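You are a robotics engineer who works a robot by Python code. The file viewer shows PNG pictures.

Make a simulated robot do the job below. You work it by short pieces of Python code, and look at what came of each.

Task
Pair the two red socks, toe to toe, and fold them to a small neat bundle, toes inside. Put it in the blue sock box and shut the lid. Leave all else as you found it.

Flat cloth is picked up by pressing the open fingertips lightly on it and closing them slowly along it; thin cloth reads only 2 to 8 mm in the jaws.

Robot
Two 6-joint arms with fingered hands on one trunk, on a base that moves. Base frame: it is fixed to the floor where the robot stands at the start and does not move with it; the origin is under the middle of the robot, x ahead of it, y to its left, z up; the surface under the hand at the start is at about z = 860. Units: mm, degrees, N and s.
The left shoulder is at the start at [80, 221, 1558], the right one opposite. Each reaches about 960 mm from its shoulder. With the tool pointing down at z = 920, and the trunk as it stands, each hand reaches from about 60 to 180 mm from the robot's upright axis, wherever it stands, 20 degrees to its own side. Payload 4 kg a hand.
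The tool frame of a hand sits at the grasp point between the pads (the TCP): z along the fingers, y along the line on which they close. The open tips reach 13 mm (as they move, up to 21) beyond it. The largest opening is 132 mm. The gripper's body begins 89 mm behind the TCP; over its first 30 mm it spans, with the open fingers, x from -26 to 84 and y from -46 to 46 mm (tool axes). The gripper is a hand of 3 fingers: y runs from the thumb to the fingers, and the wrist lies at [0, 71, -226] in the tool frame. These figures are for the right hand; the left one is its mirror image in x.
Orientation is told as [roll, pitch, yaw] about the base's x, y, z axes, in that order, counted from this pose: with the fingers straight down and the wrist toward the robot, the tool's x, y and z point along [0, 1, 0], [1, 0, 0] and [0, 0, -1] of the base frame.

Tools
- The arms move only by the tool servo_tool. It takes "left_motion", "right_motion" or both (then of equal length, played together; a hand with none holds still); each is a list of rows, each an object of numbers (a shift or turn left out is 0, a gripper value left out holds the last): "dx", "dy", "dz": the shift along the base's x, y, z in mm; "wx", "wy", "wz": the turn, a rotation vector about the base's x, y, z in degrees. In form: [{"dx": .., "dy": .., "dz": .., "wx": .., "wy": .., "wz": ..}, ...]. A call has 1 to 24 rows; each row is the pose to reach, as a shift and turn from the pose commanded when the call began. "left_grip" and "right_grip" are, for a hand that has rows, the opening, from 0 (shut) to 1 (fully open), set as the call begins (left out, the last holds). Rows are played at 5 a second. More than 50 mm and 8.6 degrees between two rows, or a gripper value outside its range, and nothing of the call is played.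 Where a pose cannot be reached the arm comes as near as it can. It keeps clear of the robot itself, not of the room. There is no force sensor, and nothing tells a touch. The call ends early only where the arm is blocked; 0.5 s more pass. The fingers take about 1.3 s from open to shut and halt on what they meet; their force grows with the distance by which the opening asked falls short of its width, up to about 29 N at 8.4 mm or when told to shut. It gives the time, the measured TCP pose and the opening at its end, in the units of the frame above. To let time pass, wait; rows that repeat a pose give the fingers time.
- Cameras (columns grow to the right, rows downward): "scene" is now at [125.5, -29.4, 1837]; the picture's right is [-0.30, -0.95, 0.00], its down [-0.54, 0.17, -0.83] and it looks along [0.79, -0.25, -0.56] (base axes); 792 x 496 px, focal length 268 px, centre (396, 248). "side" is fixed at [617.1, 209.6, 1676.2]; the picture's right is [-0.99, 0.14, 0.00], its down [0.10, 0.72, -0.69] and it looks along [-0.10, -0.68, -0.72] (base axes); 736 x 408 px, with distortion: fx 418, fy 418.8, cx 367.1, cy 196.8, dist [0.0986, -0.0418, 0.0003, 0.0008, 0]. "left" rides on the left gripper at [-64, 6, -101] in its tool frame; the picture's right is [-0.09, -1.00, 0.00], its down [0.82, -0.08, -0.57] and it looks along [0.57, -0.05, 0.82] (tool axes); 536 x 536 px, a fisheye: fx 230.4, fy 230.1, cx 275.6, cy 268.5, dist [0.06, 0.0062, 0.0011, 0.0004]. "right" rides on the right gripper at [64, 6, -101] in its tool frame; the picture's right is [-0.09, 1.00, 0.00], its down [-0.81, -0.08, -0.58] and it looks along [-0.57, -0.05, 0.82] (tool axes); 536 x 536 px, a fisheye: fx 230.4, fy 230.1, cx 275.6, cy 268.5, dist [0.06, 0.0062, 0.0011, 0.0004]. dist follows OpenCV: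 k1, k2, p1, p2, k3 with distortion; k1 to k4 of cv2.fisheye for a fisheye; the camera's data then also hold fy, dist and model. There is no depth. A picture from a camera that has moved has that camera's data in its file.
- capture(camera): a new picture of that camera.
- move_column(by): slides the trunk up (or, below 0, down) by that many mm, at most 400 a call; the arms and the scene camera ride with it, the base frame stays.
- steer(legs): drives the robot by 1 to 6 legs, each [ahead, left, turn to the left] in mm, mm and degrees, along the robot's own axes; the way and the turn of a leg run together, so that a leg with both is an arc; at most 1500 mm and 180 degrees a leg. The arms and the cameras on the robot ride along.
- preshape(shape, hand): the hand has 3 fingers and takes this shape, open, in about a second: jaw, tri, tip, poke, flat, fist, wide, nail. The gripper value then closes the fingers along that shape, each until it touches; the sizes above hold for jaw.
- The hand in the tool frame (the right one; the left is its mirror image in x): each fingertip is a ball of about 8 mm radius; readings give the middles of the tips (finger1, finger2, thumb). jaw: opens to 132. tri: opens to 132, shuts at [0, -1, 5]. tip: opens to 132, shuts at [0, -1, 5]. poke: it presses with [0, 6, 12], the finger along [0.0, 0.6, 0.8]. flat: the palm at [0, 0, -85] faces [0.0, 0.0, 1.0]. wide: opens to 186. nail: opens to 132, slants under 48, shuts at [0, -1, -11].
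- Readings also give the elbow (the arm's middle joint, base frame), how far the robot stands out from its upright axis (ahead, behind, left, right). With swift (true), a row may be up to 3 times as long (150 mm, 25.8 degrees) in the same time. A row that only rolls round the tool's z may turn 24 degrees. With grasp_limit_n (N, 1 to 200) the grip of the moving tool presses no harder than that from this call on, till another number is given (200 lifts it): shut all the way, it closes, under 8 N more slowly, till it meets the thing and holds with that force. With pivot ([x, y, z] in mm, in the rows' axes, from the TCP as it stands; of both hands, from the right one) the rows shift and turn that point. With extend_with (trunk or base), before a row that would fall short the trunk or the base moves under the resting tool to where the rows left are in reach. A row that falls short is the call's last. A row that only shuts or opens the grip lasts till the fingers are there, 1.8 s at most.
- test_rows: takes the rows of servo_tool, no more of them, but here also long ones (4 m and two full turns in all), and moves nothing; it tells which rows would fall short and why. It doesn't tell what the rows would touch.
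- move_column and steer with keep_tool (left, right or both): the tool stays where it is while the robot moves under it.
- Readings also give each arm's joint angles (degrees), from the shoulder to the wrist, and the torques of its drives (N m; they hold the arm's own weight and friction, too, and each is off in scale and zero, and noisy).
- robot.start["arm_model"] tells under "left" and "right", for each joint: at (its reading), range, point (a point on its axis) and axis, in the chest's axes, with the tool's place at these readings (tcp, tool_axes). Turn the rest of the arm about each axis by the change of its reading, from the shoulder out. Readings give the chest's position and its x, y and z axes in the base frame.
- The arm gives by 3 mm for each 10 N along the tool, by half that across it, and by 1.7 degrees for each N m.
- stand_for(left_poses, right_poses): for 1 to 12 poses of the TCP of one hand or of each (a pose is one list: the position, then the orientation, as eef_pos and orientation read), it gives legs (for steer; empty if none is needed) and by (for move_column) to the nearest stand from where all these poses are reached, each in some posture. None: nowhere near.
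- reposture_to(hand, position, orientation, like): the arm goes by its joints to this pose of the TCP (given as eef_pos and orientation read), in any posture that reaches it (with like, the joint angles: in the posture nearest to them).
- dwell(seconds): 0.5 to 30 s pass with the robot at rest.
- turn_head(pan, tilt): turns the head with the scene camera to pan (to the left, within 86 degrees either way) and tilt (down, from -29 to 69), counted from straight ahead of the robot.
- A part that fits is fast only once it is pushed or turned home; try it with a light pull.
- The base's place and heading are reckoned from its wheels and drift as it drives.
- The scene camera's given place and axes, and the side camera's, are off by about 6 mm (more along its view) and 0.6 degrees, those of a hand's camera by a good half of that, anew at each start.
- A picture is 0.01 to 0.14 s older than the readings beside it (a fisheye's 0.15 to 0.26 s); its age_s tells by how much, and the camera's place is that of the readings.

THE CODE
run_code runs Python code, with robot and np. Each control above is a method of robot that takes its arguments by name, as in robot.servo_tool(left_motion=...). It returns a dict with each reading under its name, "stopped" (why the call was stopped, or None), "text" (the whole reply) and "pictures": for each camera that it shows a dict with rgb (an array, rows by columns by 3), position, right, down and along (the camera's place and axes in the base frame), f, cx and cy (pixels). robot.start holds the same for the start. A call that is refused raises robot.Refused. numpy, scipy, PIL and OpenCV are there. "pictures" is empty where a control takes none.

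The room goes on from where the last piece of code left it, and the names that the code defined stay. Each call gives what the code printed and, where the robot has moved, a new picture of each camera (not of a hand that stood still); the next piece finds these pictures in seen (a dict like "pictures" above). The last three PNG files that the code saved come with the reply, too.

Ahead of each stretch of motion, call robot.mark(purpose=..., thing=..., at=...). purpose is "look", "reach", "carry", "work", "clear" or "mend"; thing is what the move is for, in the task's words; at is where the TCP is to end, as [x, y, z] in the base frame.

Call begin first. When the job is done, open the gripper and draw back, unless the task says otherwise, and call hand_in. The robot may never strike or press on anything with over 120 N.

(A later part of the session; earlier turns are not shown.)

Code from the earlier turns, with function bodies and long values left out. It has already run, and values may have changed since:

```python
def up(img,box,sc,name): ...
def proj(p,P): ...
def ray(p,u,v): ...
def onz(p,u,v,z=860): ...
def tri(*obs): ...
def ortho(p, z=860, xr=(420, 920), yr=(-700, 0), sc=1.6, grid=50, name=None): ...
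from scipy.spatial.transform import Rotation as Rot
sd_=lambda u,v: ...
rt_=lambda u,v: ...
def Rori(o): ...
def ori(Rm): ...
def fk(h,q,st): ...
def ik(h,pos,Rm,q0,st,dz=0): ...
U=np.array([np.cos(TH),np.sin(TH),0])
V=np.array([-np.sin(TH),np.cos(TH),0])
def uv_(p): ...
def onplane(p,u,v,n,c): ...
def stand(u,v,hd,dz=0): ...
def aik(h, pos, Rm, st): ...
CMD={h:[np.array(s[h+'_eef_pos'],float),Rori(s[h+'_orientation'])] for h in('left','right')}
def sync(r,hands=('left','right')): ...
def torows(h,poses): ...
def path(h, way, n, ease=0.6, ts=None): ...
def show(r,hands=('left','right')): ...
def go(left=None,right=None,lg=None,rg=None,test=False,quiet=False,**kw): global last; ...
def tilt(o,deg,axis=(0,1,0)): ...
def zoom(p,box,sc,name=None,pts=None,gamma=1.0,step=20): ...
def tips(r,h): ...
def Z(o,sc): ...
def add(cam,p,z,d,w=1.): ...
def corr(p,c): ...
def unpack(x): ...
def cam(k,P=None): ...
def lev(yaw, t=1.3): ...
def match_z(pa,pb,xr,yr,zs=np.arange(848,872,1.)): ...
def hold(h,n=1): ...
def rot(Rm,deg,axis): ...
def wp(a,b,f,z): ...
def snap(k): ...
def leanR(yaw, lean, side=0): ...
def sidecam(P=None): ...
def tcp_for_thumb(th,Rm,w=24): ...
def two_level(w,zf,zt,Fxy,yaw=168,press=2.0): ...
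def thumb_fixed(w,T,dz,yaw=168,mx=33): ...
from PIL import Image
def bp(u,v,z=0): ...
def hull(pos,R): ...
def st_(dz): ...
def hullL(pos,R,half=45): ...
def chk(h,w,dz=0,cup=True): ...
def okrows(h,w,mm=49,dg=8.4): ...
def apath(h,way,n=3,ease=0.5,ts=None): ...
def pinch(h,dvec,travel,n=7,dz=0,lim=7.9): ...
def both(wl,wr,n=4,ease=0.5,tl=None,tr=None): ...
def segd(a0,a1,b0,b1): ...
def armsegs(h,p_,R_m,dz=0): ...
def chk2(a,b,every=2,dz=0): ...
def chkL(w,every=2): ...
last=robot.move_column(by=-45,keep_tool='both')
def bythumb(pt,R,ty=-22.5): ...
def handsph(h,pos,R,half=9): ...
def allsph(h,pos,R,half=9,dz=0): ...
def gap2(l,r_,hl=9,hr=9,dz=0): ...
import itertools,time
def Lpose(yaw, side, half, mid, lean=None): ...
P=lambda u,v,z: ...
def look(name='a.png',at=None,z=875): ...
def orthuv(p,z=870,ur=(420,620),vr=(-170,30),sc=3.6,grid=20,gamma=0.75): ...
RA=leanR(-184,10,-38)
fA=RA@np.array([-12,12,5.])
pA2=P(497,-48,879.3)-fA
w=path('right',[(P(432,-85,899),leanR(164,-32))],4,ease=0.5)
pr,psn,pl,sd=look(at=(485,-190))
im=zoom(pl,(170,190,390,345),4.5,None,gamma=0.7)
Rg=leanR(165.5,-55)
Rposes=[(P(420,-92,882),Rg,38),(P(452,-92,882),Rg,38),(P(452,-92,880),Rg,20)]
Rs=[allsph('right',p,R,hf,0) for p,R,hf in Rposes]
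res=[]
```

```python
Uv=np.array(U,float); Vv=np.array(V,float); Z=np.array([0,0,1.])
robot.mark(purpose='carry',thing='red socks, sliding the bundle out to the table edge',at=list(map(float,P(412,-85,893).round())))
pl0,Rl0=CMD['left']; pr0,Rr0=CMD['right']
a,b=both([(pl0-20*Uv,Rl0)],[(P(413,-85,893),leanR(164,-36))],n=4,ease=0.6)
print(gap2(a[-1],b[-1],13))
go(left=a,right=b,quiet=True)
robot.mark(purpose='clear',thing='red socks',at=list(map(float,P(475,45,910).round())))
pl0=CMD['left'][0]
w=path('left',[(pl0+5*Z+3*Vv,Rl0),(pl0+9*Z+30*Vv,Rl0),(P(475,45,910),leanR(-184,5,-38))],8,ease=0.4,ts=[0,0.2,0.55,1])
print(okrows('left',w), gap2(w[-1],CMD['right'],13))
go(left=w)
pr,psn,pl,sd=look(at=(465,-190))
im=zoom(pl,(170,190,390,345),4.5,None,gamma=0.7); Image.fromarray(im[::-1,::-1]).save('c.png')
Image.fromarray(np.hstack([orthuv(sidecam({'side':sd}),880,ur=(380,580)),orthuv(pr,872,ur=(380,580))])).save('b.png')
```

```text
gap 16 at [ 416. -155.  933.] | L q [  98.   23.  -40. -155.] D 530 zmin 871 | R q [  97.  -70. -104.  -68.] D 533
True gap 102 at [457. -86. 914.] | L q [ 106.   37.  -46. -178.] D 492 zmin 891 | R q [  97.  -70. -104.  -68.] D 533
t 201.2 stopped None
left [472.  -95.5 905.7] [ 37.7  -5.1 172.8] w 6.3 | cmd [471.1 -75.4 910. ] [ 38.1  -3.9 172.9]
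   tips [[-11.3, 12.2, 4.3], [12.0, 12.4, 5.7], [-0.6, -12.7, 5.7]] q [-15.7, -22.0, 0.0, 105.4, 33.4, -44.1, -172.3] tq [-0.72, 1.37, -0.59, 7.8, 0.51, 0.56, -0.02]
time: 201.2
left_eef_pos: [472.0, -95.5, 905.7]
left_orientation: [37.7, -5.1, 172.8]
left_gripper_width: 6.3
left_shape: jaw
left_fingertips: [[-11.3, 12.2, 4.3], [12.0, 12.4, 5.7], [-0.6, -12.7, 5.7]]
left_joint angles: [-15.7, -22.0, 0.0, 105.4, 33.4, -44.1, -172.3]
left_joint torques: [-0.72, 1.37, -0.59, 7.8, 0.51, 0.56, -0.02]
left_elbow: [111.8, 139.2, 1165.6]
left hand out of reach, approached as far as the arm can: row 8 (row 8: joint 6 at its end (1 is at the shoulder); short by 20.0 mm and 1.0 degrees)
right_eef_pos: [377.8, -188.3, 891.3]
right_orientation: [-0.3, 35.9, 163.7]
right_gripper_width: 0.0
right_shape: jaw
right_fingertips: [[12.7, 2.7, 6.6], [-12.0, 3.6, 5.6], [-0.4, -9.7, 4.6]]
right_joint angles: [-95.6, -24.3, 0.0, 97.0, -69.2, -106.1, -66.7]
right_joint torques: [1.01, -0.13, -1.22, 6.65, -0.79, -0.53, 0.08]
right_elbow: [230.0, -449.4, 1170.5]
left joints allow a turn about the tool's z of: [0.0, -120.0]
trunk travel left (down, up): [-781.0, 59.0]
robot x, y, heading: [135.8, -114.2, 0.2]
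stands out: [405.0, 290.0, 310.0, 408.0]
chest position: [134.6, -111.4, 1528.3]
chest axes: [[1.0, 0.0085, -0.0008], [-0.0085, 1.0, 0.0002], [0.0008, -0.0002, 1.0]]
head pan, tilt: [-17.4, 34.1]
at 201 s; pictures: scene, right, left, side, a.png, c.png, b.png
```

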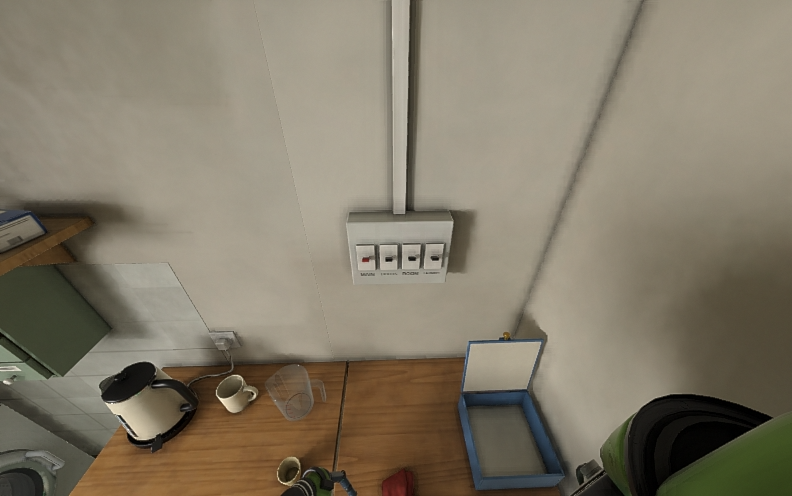

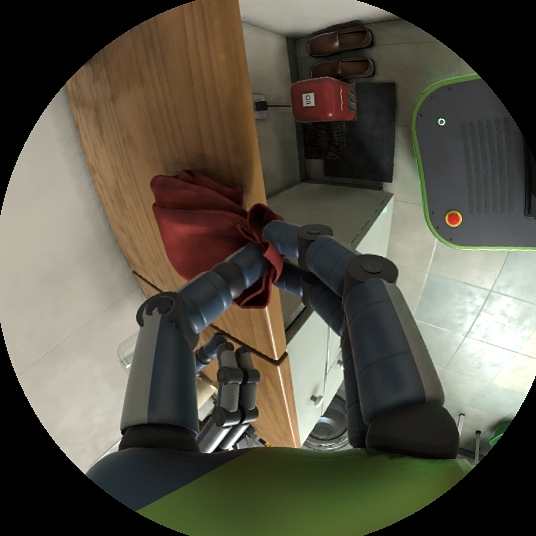

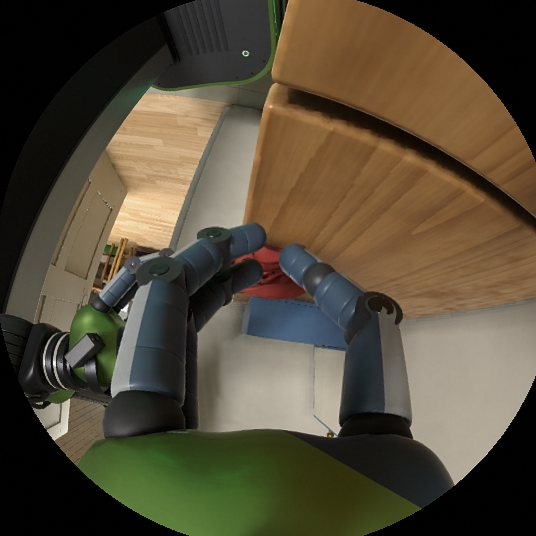

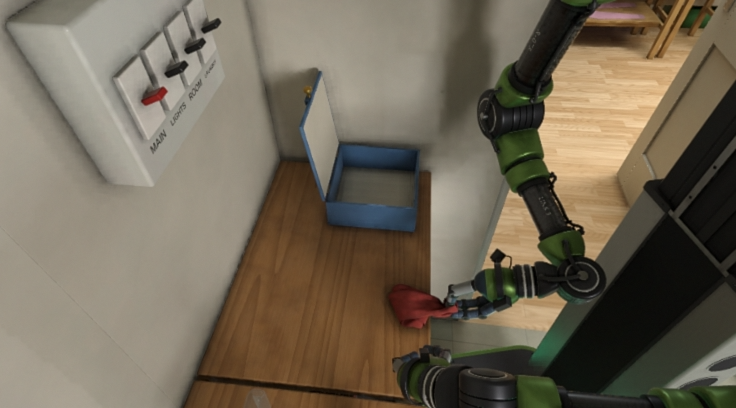

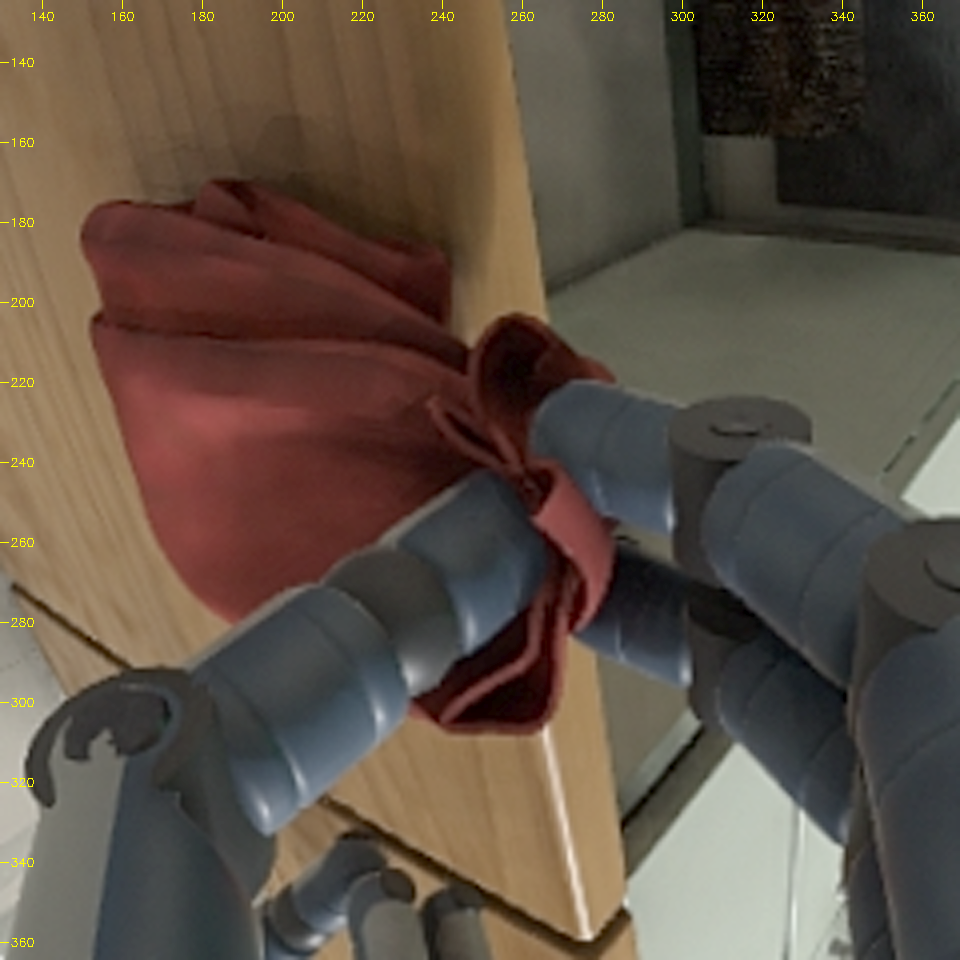

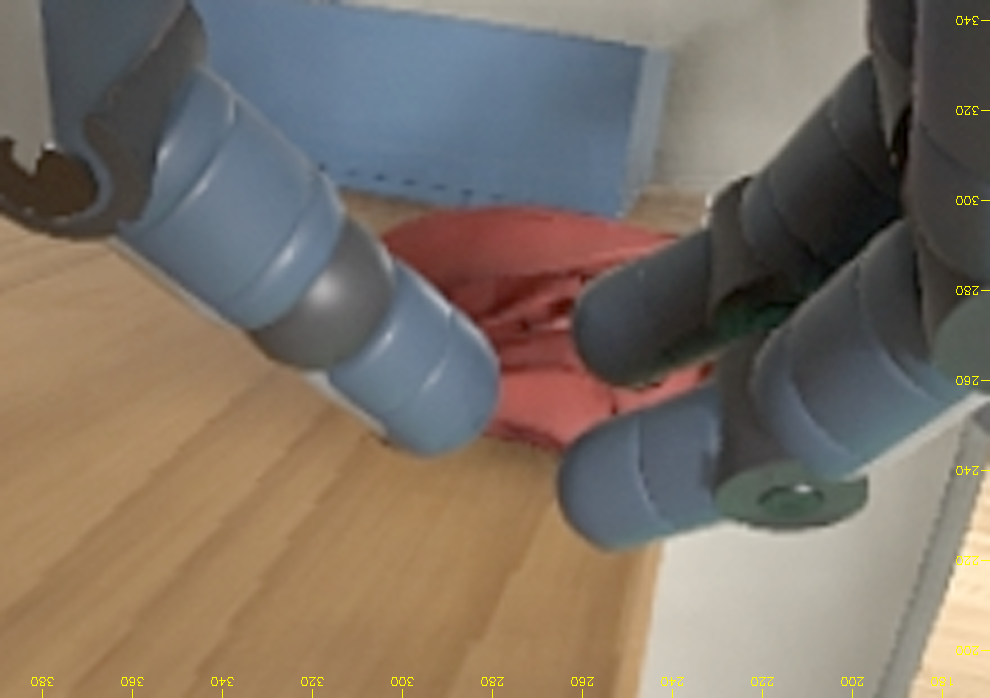

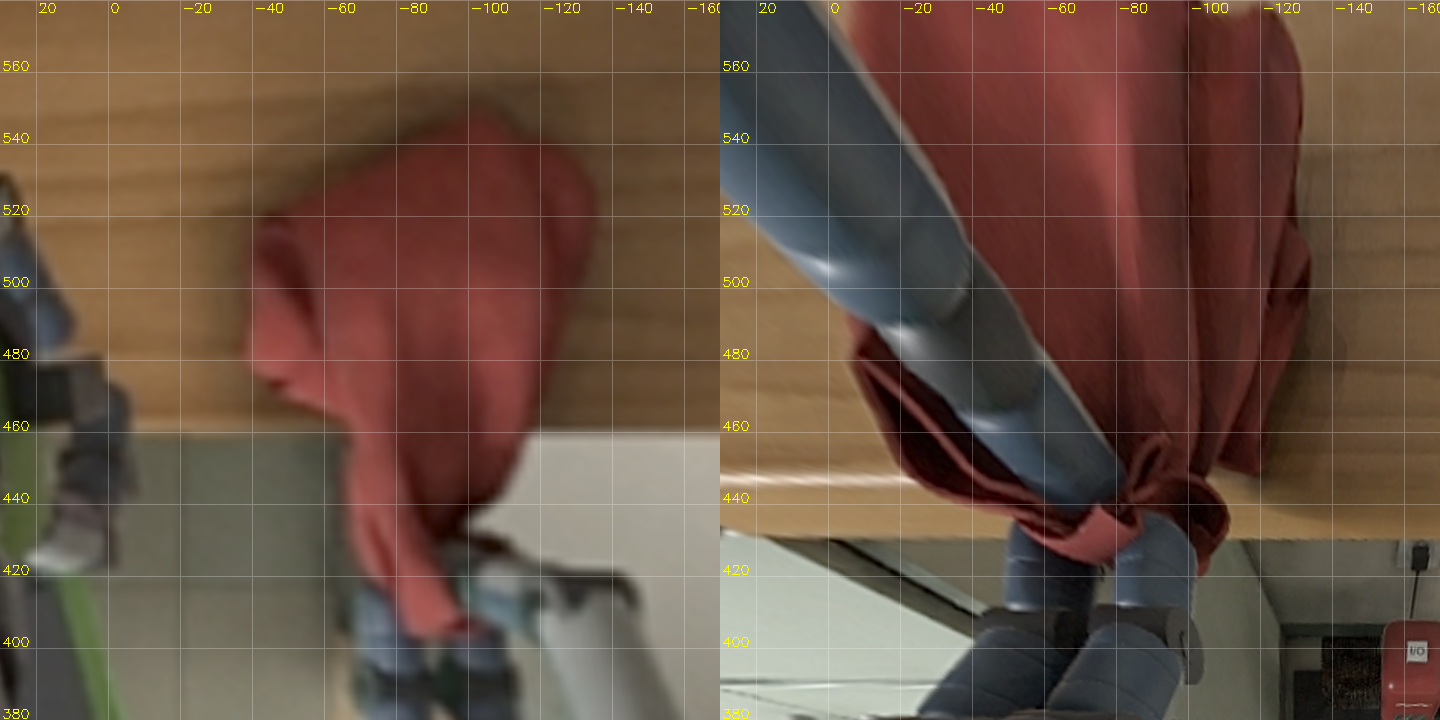

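```python
CMD['left']=[np.array(last['left_eef_pos'],float)+np.array([-0.7,0,2.0]),Rori(last['left_orientation'])]
acc=np.mean([snap('left')['rgb'].astype(float) for _ in range(6)],0)
q=dict(pl); q['rgb']=np.clip(acc*1.6,0,255).astype(np.uint8)
im=zoom(q,(230,235,315,305),12,None,gamma=0.7,step=10)
Image.fromarray(im[::-1,::-1]).save('a.png')
for px in [(265,275),(275,275),(262,272),(280,297),(275,250)]:
    D=ray(pl,*px); out=[]
    for v in (-50,-85,-120):
        t=(v-pl['position']@Vv)/(D@Vv); out.append(uv_(pl['position']+t*D).round())
    print(px,out)
```

```text
(265, 275) [array([484., -50., 893.]), array([488., -85., 884.]), array([ 492., -120.,  874.])]
(275, 275) [array([493., -50., 892.]), array([498., -85., 882.]), array([ 504., -120.,  872.])]
(262, 272) [array([482., -50., 891.]), array([485., -85., 881.]), array([ 488., -120.,  871.])]
(280, 297) [array([500., -50., 910.]), array([507., -85., 903.]), array([ 514., -120.,  897.])]
(275, 250) [array([490., -50., 869.]), array([494., -85., 855.]), array([ 499., -120.,  841.])]
at 201 s; pictures: a.png
```

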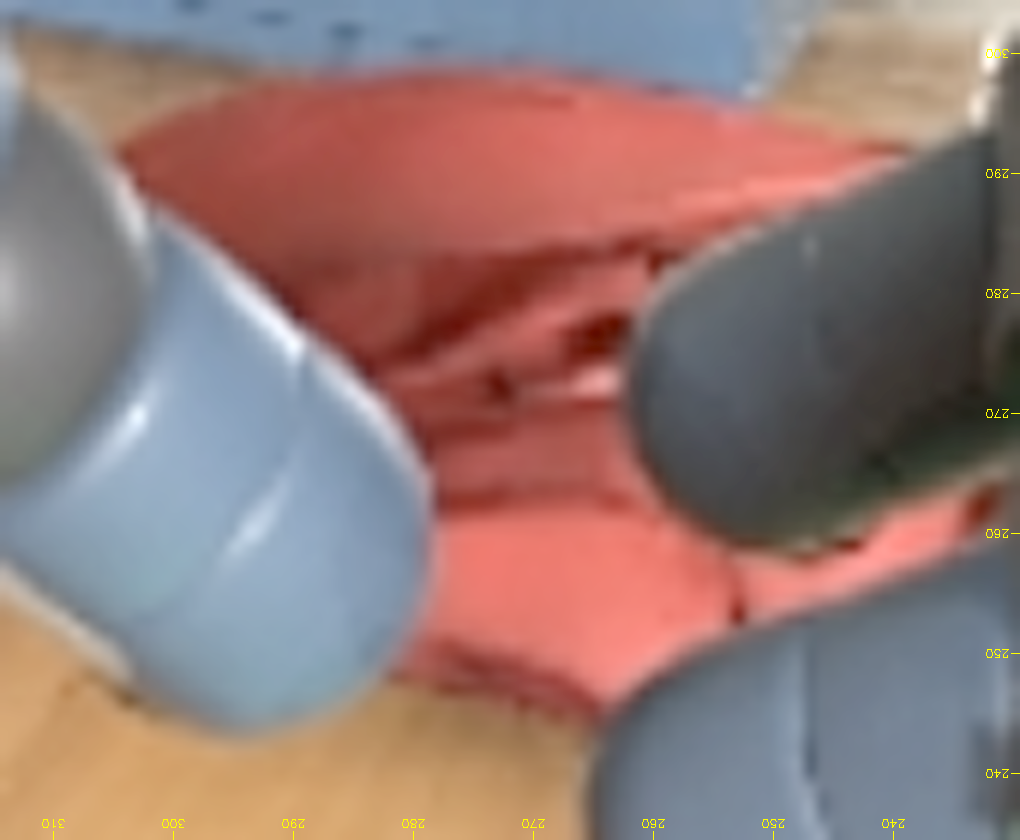

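```python
robot.mark(purpose='clear',thing='red socks, letting the cuffs hang',at=list(map(float,P(402,-88,888).round())))
w=path('right',[(P(402,-88,888),leanR(165.5,-38))],5,ease=0.6)
w=[CMD['right']]+w; w[0]=(w[0][0].copy(),w[0][1].copy())
go(right=w,rg=0.36,grasp_limit_n=200)
print([uv_(t).round() for t in tips(last,'right')])
def look2():
    pr=snap('right'); pl=snap('left'); sd=snap('side')
    zoom(pr,(110,120,390,370),3.4,'a.png',gamma=0.7)
    im=zoom(pl,(170,190,350,330),5,None,gamma=0.7); Image.fromarray(im[::-1,::-1]).save('c.png')
    Image.fromarray(np.hstack([orthuv(sidecam({'side':sd}),880,ur=(380,580)),orthuv(pr,872,ur=(380,580))])).save('b.png')
    return pr,pl,sd
pr,pl,sd=look2()
```

```text
t 203.4 stopped None
right [ 366.9 -188.2  888.5] [ -0.4  37.9 165. ] w 48.2 | cmd [ 367.2 -185.8  888. ] [  0.   38.  165.5]
   tips [[11.9, 32.1, 5.3], [-11.6, 31.7, 5.6], [-0.2, -32.8, 4.8]] q [-100.9, -23.6, 0.0, 94.6, -69.1, -109.7, -64.3] tq [0.46, 0.27, -1.6, 5.83, -0.68, -0.66, 0.11]
[array([ 380., -102.,  865.]), array([381., -79., 865.]), array([431., -90., 905.])]
at 204 s; pictures: scene, right, side, a.png, c.png, b.png
```

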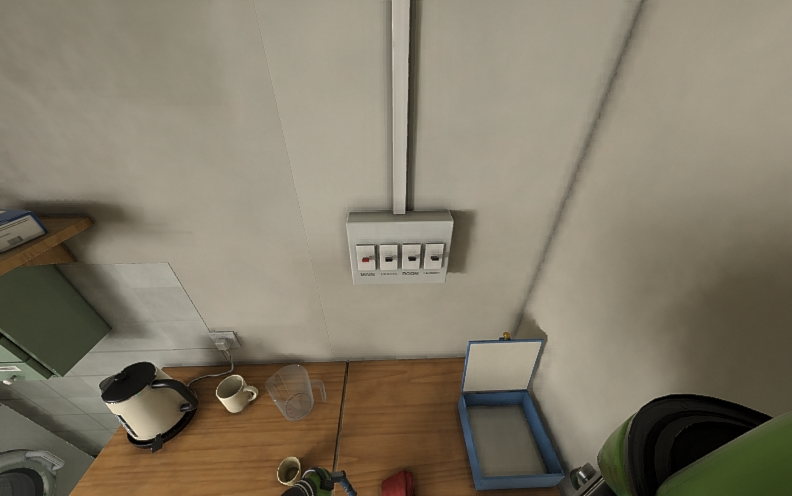

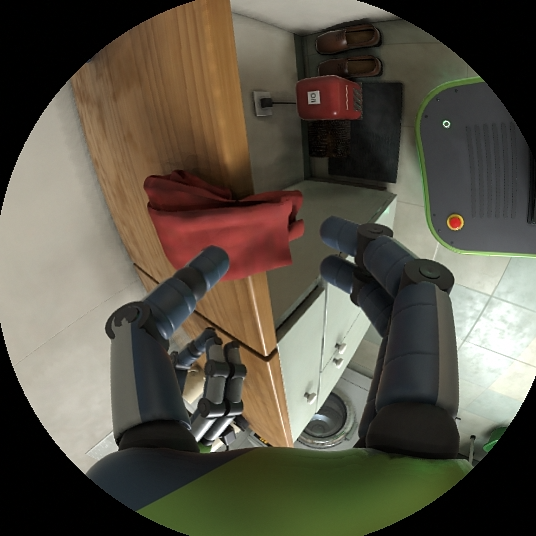

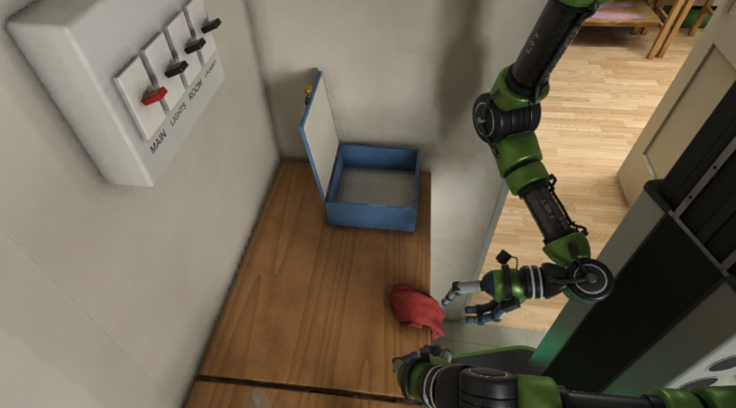

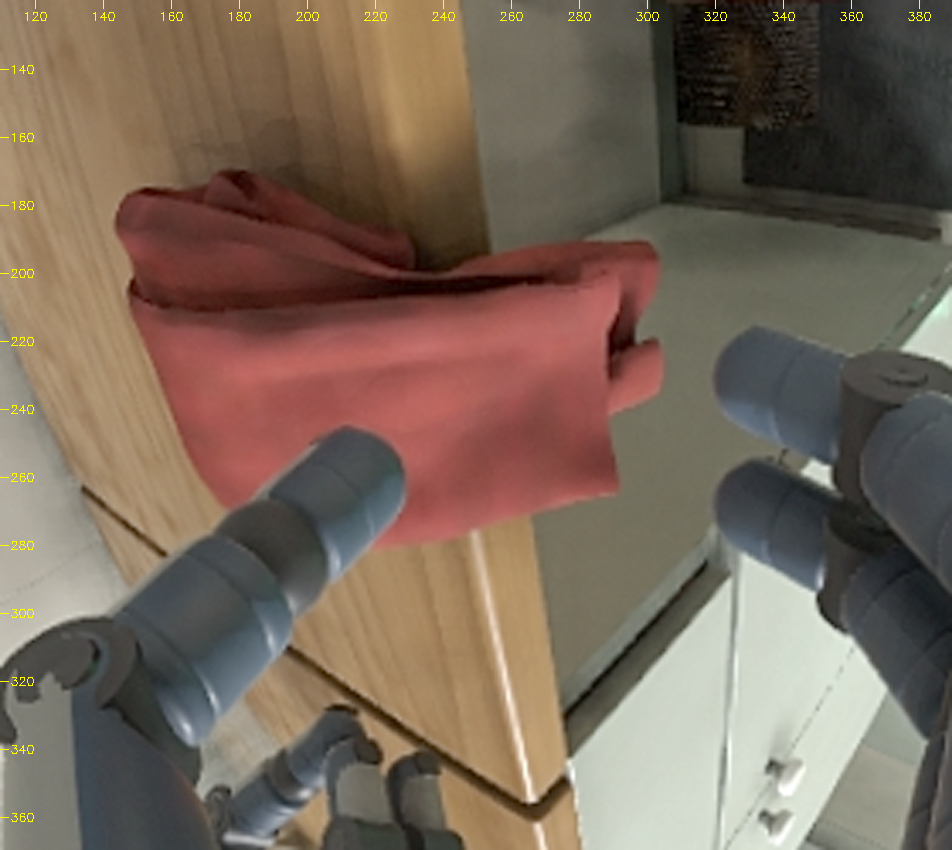

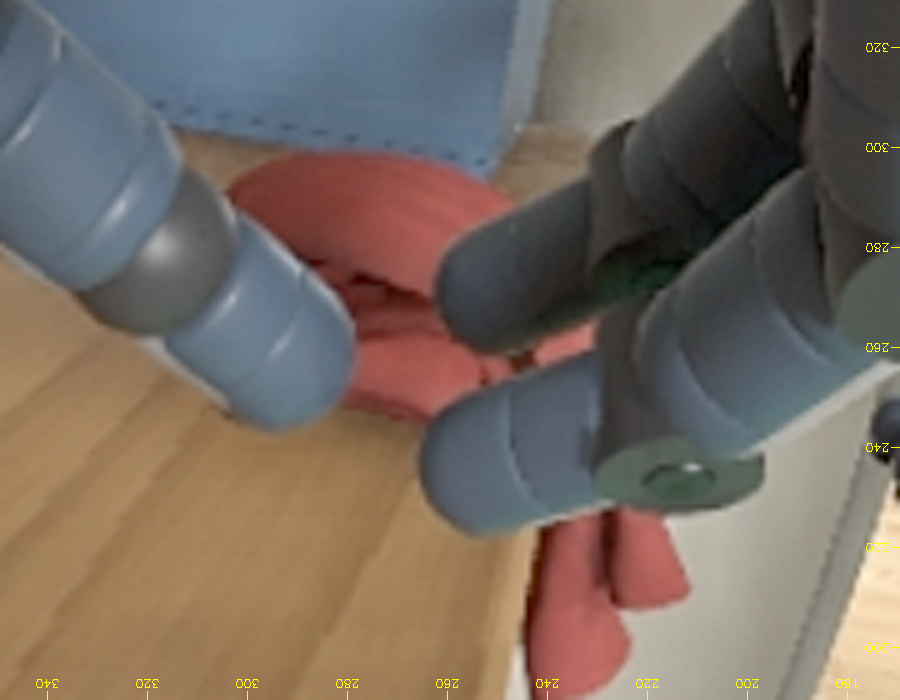

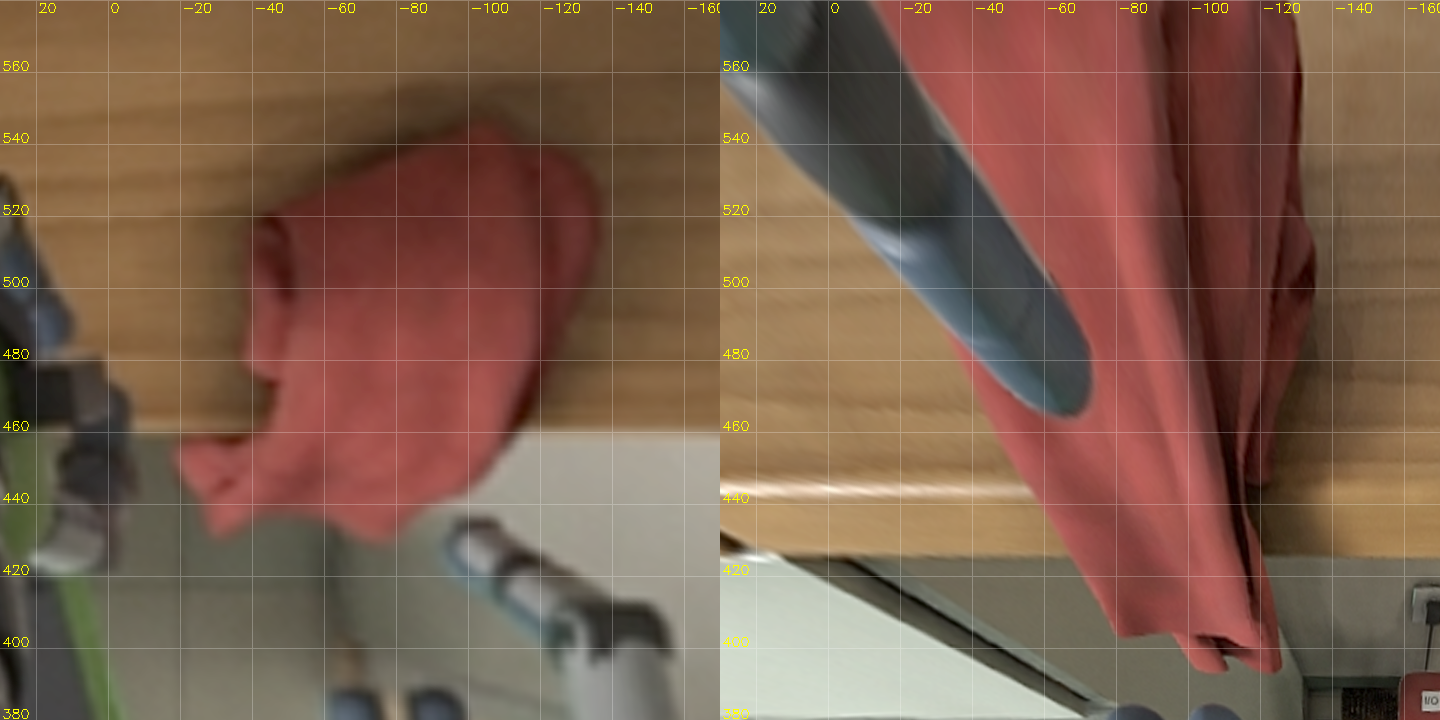

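```python
def onu(p,a,b,u):
    D=ray(p,a,b); t=(u-p['position']@Uv)/(D@Uv); return uv_(p['position']+t*D).round()
def onv(p,a,b,v):
    D=ray(p,a,b); t=(v-p['position']@Vv)/(D@Vv); return uv_(p['position']+t*D).round()
sc_=sidecam({'side':sd})
zoom(sd,(380,275,470,350),10,'a.png',gamma=0.7,step=10)
for px in [(290,201),(291,264),(302,192),(303,230),(230,195),(245,278)]: print('R',px,[onu(pr,*px,u) for u in (430,440,450)])
for px in [(240,190),(212,212),(225,208),(225,200),(222,228)]: print('L',px,[onv(pl,*px,v) for v in (-45,-60,-80)])
print(uv_(pr['position']),uv_(pl['position']))
```

```text
R (290, 201) [array([ 430., -103.,  832.]), array([440., -98., 819.]), array([450., -92., 805.])]
R (291, 264) [array([430., -51., 837.]), array([440., -39., 824.]), array([450., -28., 811.])]
R (302, 192) [array([ 430., -105.,  816.]), array([ 440., -100.,  800.]), array([450., -94., 785.])]
R (303, 230) [array([430., -73., 817.]), array([440., -64., 802.]), array([450., -55., 786.])]
R (230, 195) [array([ 430., -124.,  886.]), array([ 440., -121.,  878.]), array([ 450., -117.,  870.])]
R (245, 278) [array([430., -70., 887.]), array([440., -60., 879.]), array([450., -51., 871.])]
L (240, 190) [array([447., -45., 819.]), array([446., -60., 808.]), array([444., -80., 794.])]
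L (212, 212) [array([428., -45., 848.]), array([425., -60., 840.]), array([421., -80., 829.])]
L (225, 208) [array([438., -45., 841.]), array([436., -60., 833.]), array([433., -80., 821.])]
L (225, 200) [array([436., -45., 833.]), array([434., -60., 824.]), array([431., -80., 811.])]
L (222, 228) [array([440., -45., 861.]), array([438., -60., 854.]), array([436., -80., 845.])]
[ 335.2 -157.6  962.4] [463.3 137.3 945.2]
at 204 s; pictures: a.png
```

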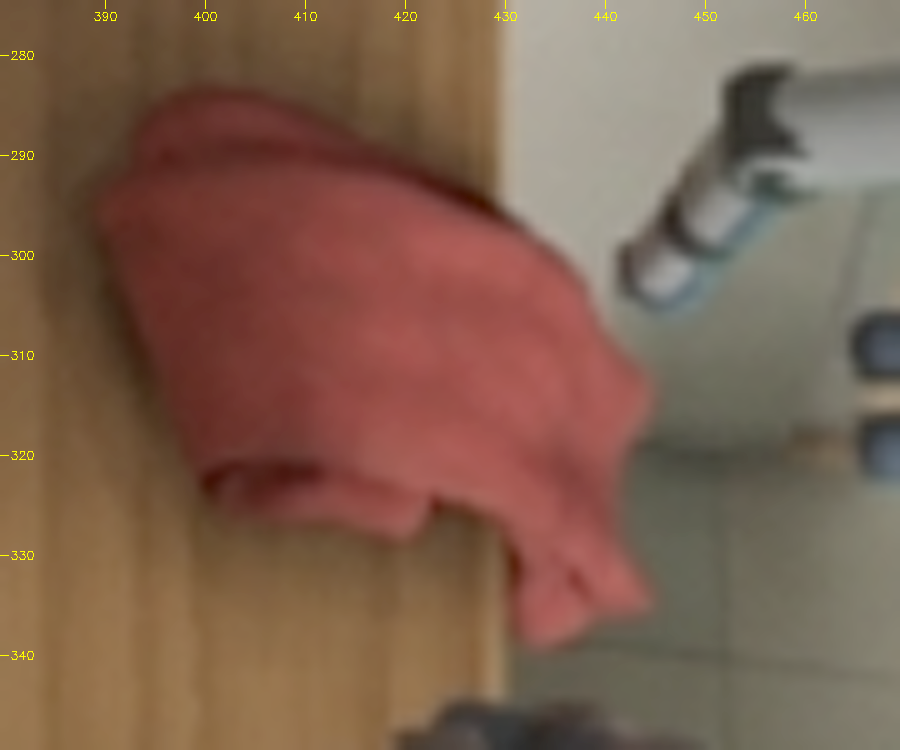

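```python
def bt(u,z,lean,half,v=-82.5,yaw=165.5):
    R_=leanR(yaw,lean); return (P(u,v,z)-R_@np.array([0,-half,4.8]),R_)
wa=[bt(478,921,-30,45),bt(513,914,-26,45),bt(514,887.8,-26,45)]
for p_,R_m in wa: print(uv_(p_),'fing',uv_(p_+R_m@np.array([0,45,5.4])).round(),gap2(CMD['left'],(p_,R_m),13,45))
robot.mark(purpose='reach',thing='red sock bundle',at=list(map(float,wa[-1][0].round())))
w=path('right',wa,12,ease=0.5,ts=[0,0.36,0.64,1])
print(okrows('right',w))
go(right=w,rg=0.555)
print([uv_(t).round(1) for t in tips(last,'right')])
pr,pl,sd=look2()
```

```text
[436.6 -82.5 902.7] fing [400. -82. 875.] gap 78 at [ 457. -106.  912.] | L q [ 105.   33.  -44. -171.] D 496 zmin 889 | R q [104. -69. -92. -75.] D 502
[470.5 -82.5 898.6] fing [432. -82. 874.] gap 74 at [431. -86. 940.] | L q [ 105.   33.  -44. -171.] D 496 zmin 889 | R q [106. -67. -79. -81.] D 495
[471.5 -82.5 872.4] fing [433. -82. 848.] gap 67 at [423. -79. 950.] | L q [ 105.   33.  -44. -171.] D 496 zmin 889 | R q [100. -68. -77. -78.] D 519
True
t 206.9 stopped None
right [ 434.9 -201.4  871.6] [ -0.1  26.1 165.4] w 72.9 | cmd [ 435.8 -197.9  872.4] [  0.   26.  165.5]
   tips [[11.8, 44.6, 4.8], [-12.1, 45.3, 4.0], [0.4, -46.1, 2.9]] q [-69.7, -26.8, 0.0, 100.4, -68.1, -78.8, -76.7] tq [0.38, -0.29, -1.42, 6.81, -0.62, -0.41, 0.17]
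[array([433.5, -97.8, 847.6]), array([432.6, -73.9, 848.1]), array([514.1, -86.6, 889.3])]
at 207 s; pictures: scene, right, side, a.png, c.png, b.png
```

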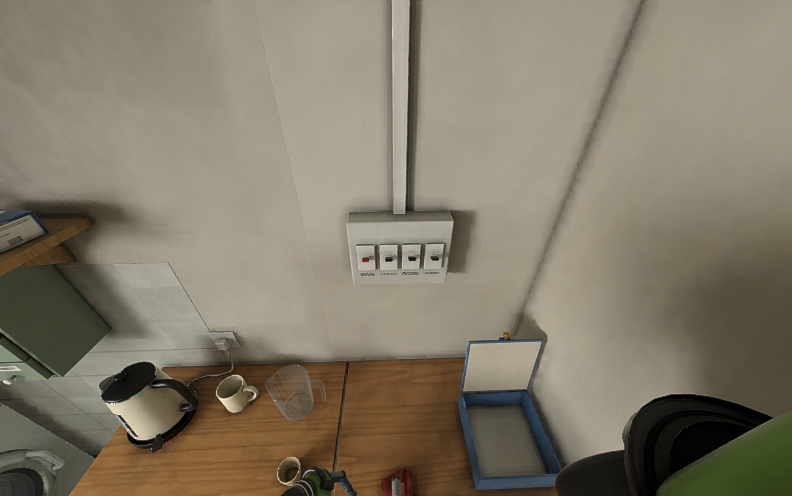

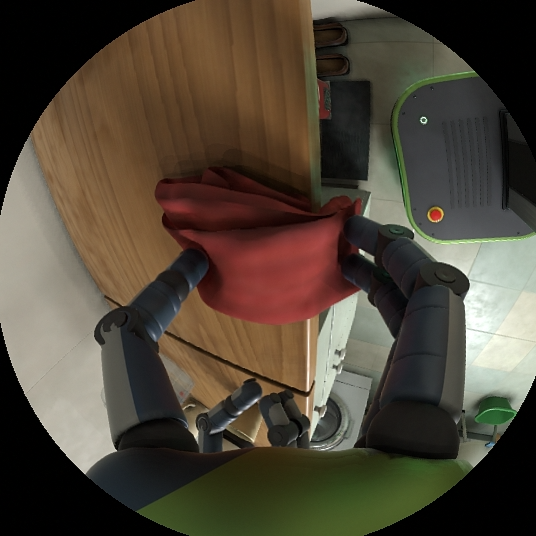

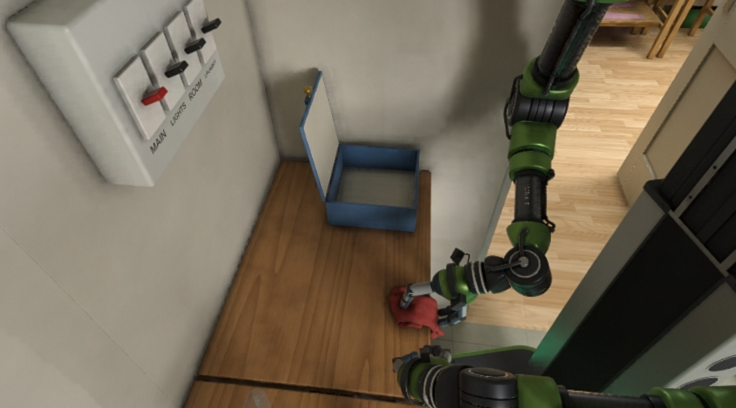

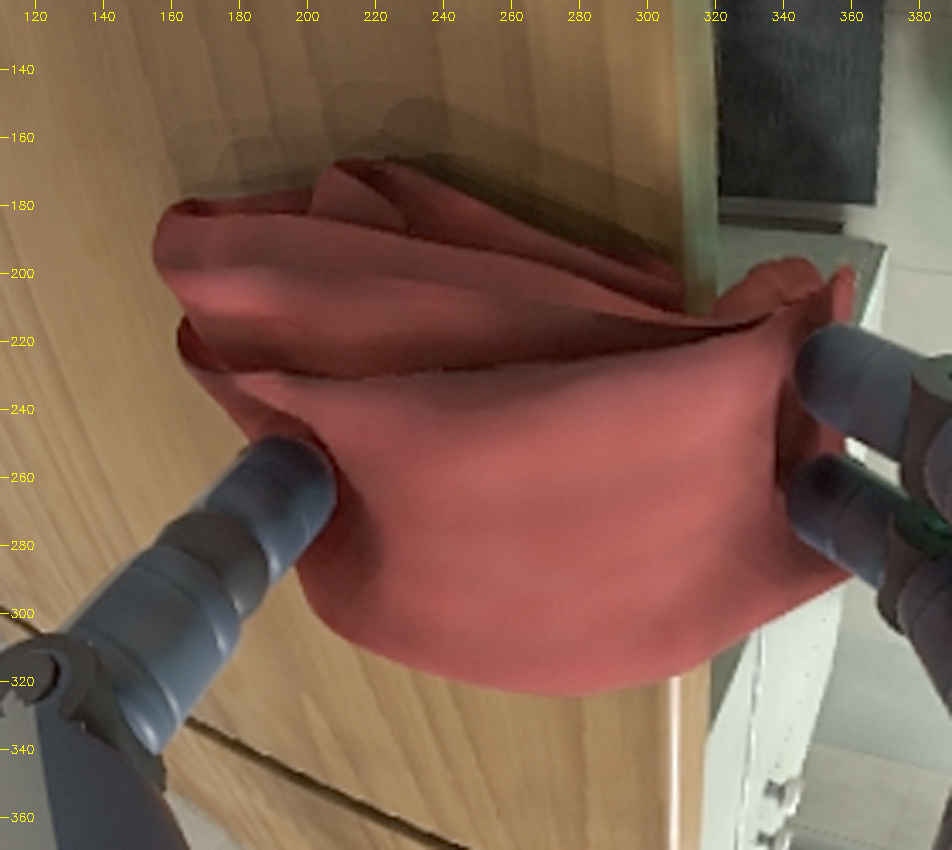

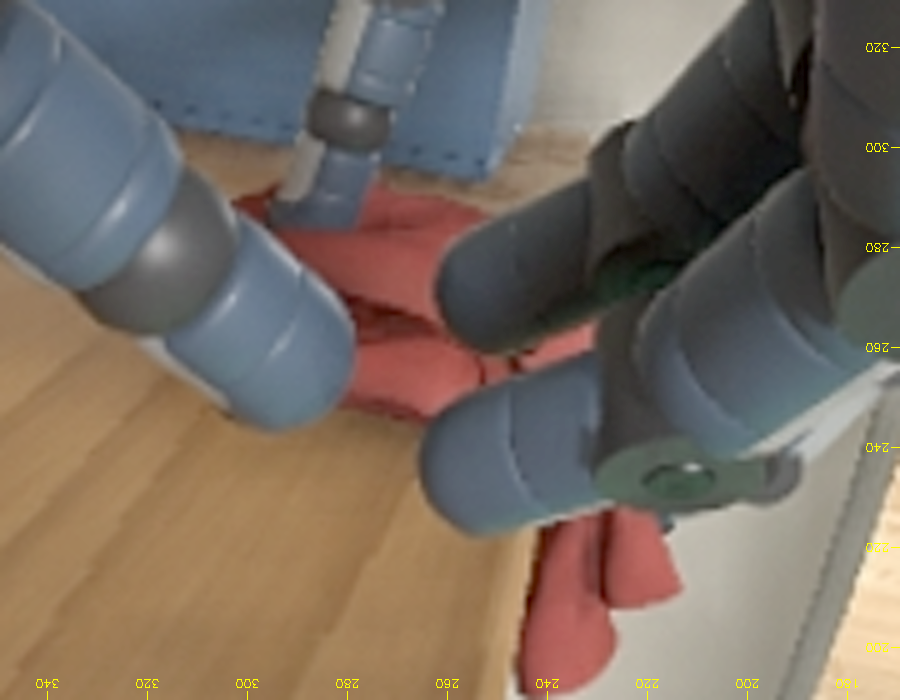

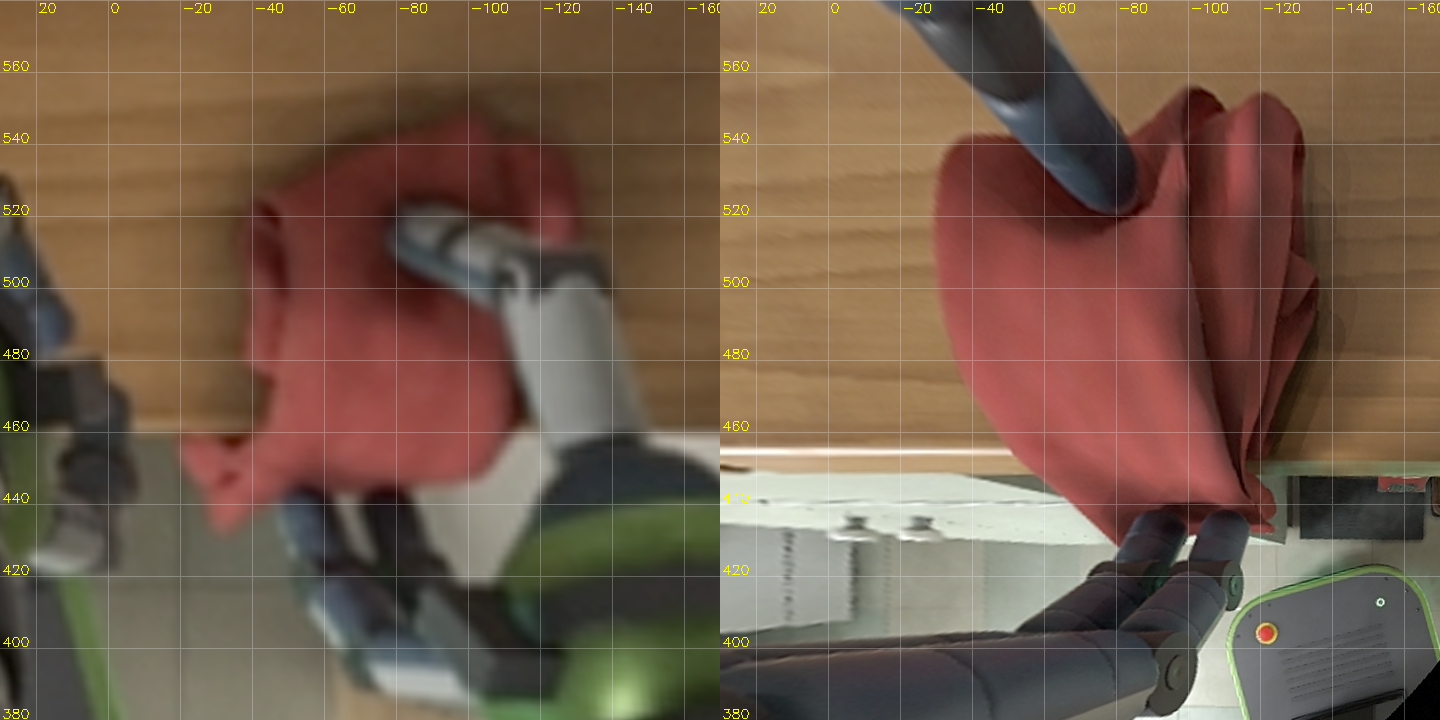

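```python
robot.mark(purpose='work',thing='red sock bundle, drawing its end over the edge and wrapping the cuffs under',at=list(map(float,P(455,-83,874).round())))
w=path('right',[bt(512,886.3,-26,45),bt(480,886.3,-26,45)],7,ease=0.5,ts=[0,0.2,1])
go(right=w)
print([uv_(t).round(1) for t in tips(last,'right')])
pr,pl,sd=look2()
```

```text
t 208.6 stopped None
right [ 403.5 -191.9  870.1] [  0.   26.1 165.3] w 73.3 | cmd [ 402.9 -189.4  870.9] [  0.   26.  165.5]
   tips [[11.8, 44.6, 4.8], [-12.1, 45.3, 4.0], [0.4, -46.1, 2.9]] q [-80.6, -26.5, 0.0, 99.9, -65.5, -88.4, -72.4] tq [0.54, -0.82, -0.9, 6.56, -0.5, -0.42, 0.09]
[array([400.7, -96.4, 846.2]), array([399.8, -72.5, 846.6]), array([481.4, -85.3, 887.8])]
at 209 s; pictures: scene, right, side, a.png, c.png, b.png
```

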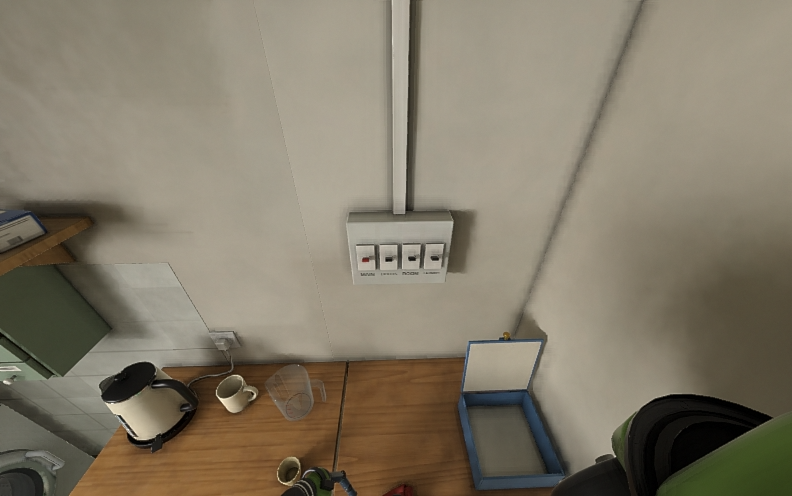

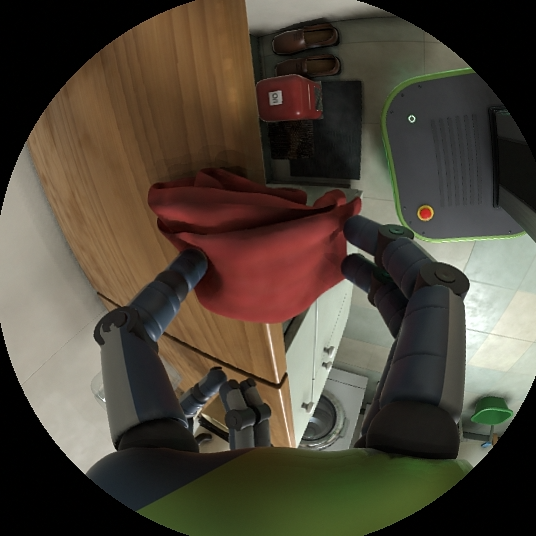

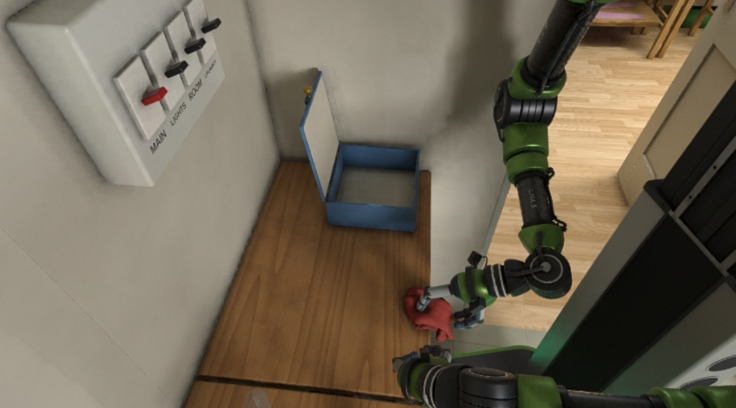

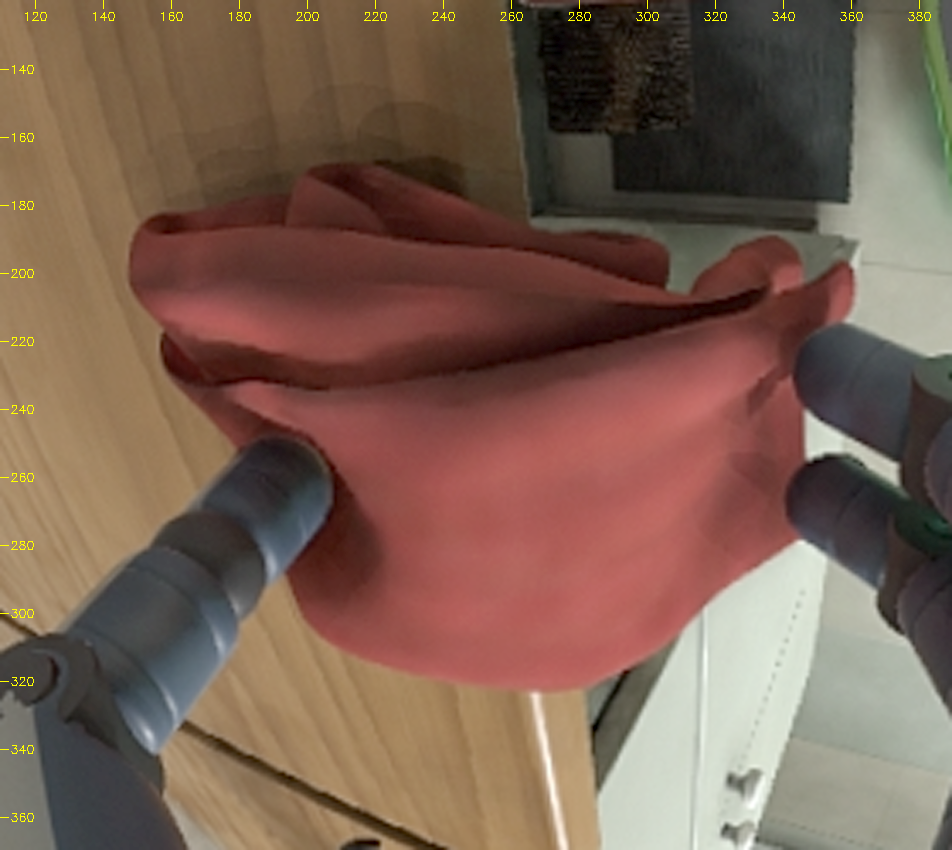

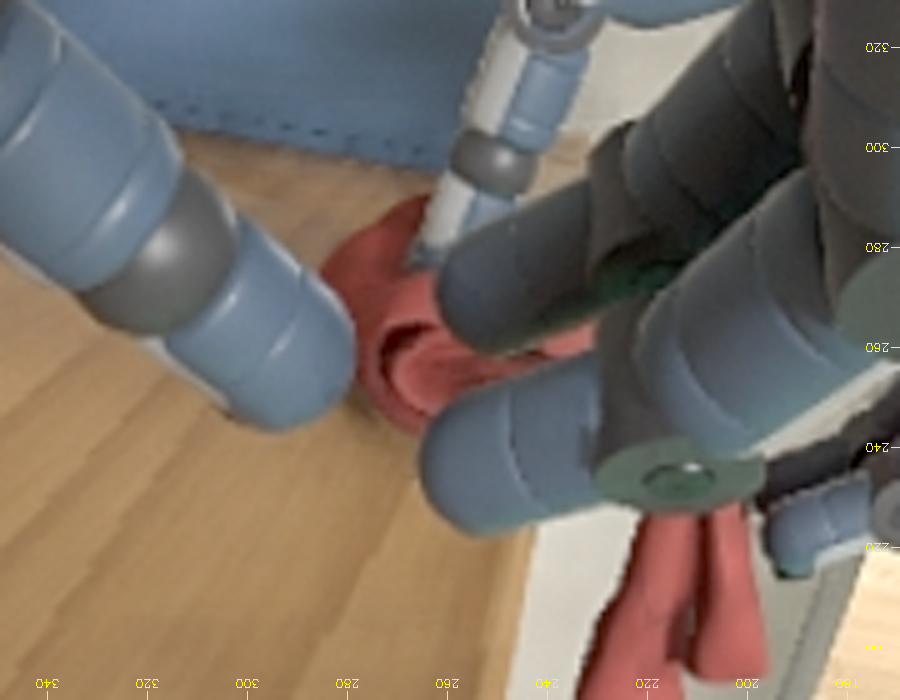

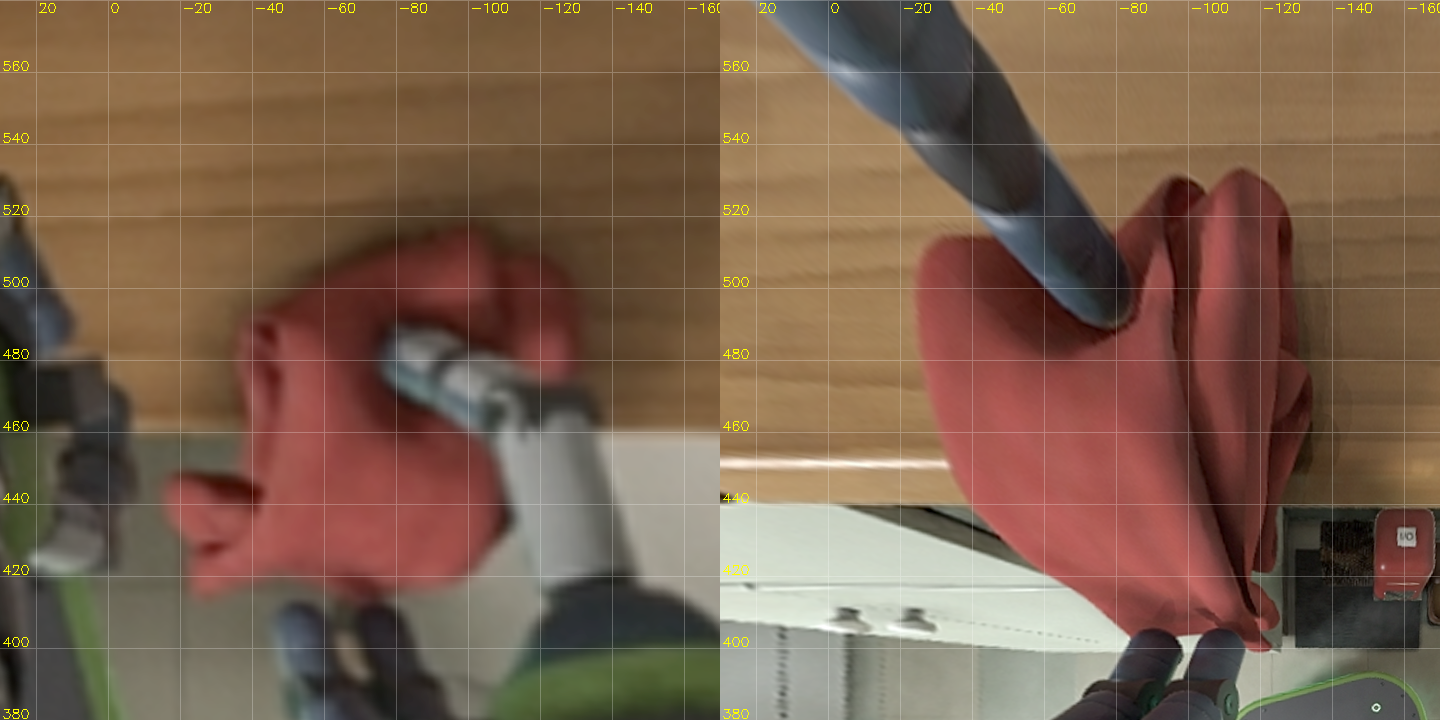

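```python
for (u,z,ln,hf,g) in [(477,885.8,-33.5,36.2,0.424),(474,886.3,-39.5,27.3,0.29)]:
    w=path('right',[bt(u,z,ln,hf)],2,ease=0.0)
    go(right=w,rg=g,grasp_limit_n=10,quiet=True)
    print(last['right_gripper_width'],[uv_(t).round(1) for t in tips(last,'right')])
pr,pl,sd=look2()
```

```text
52.8 [array([416.7, -96.6, 846.9]), array([416.8, -72.8, 847.6]), array([473.3, -85.2, 885.6])]
28.6 [array([435.3, -95.3, 853.4]), array([436.5, -71.5, 854.3]), array([470.9, -82.7, 883.6])]
at 212 s; pictures: scene, right, side, a.png, c.png, b.png
```

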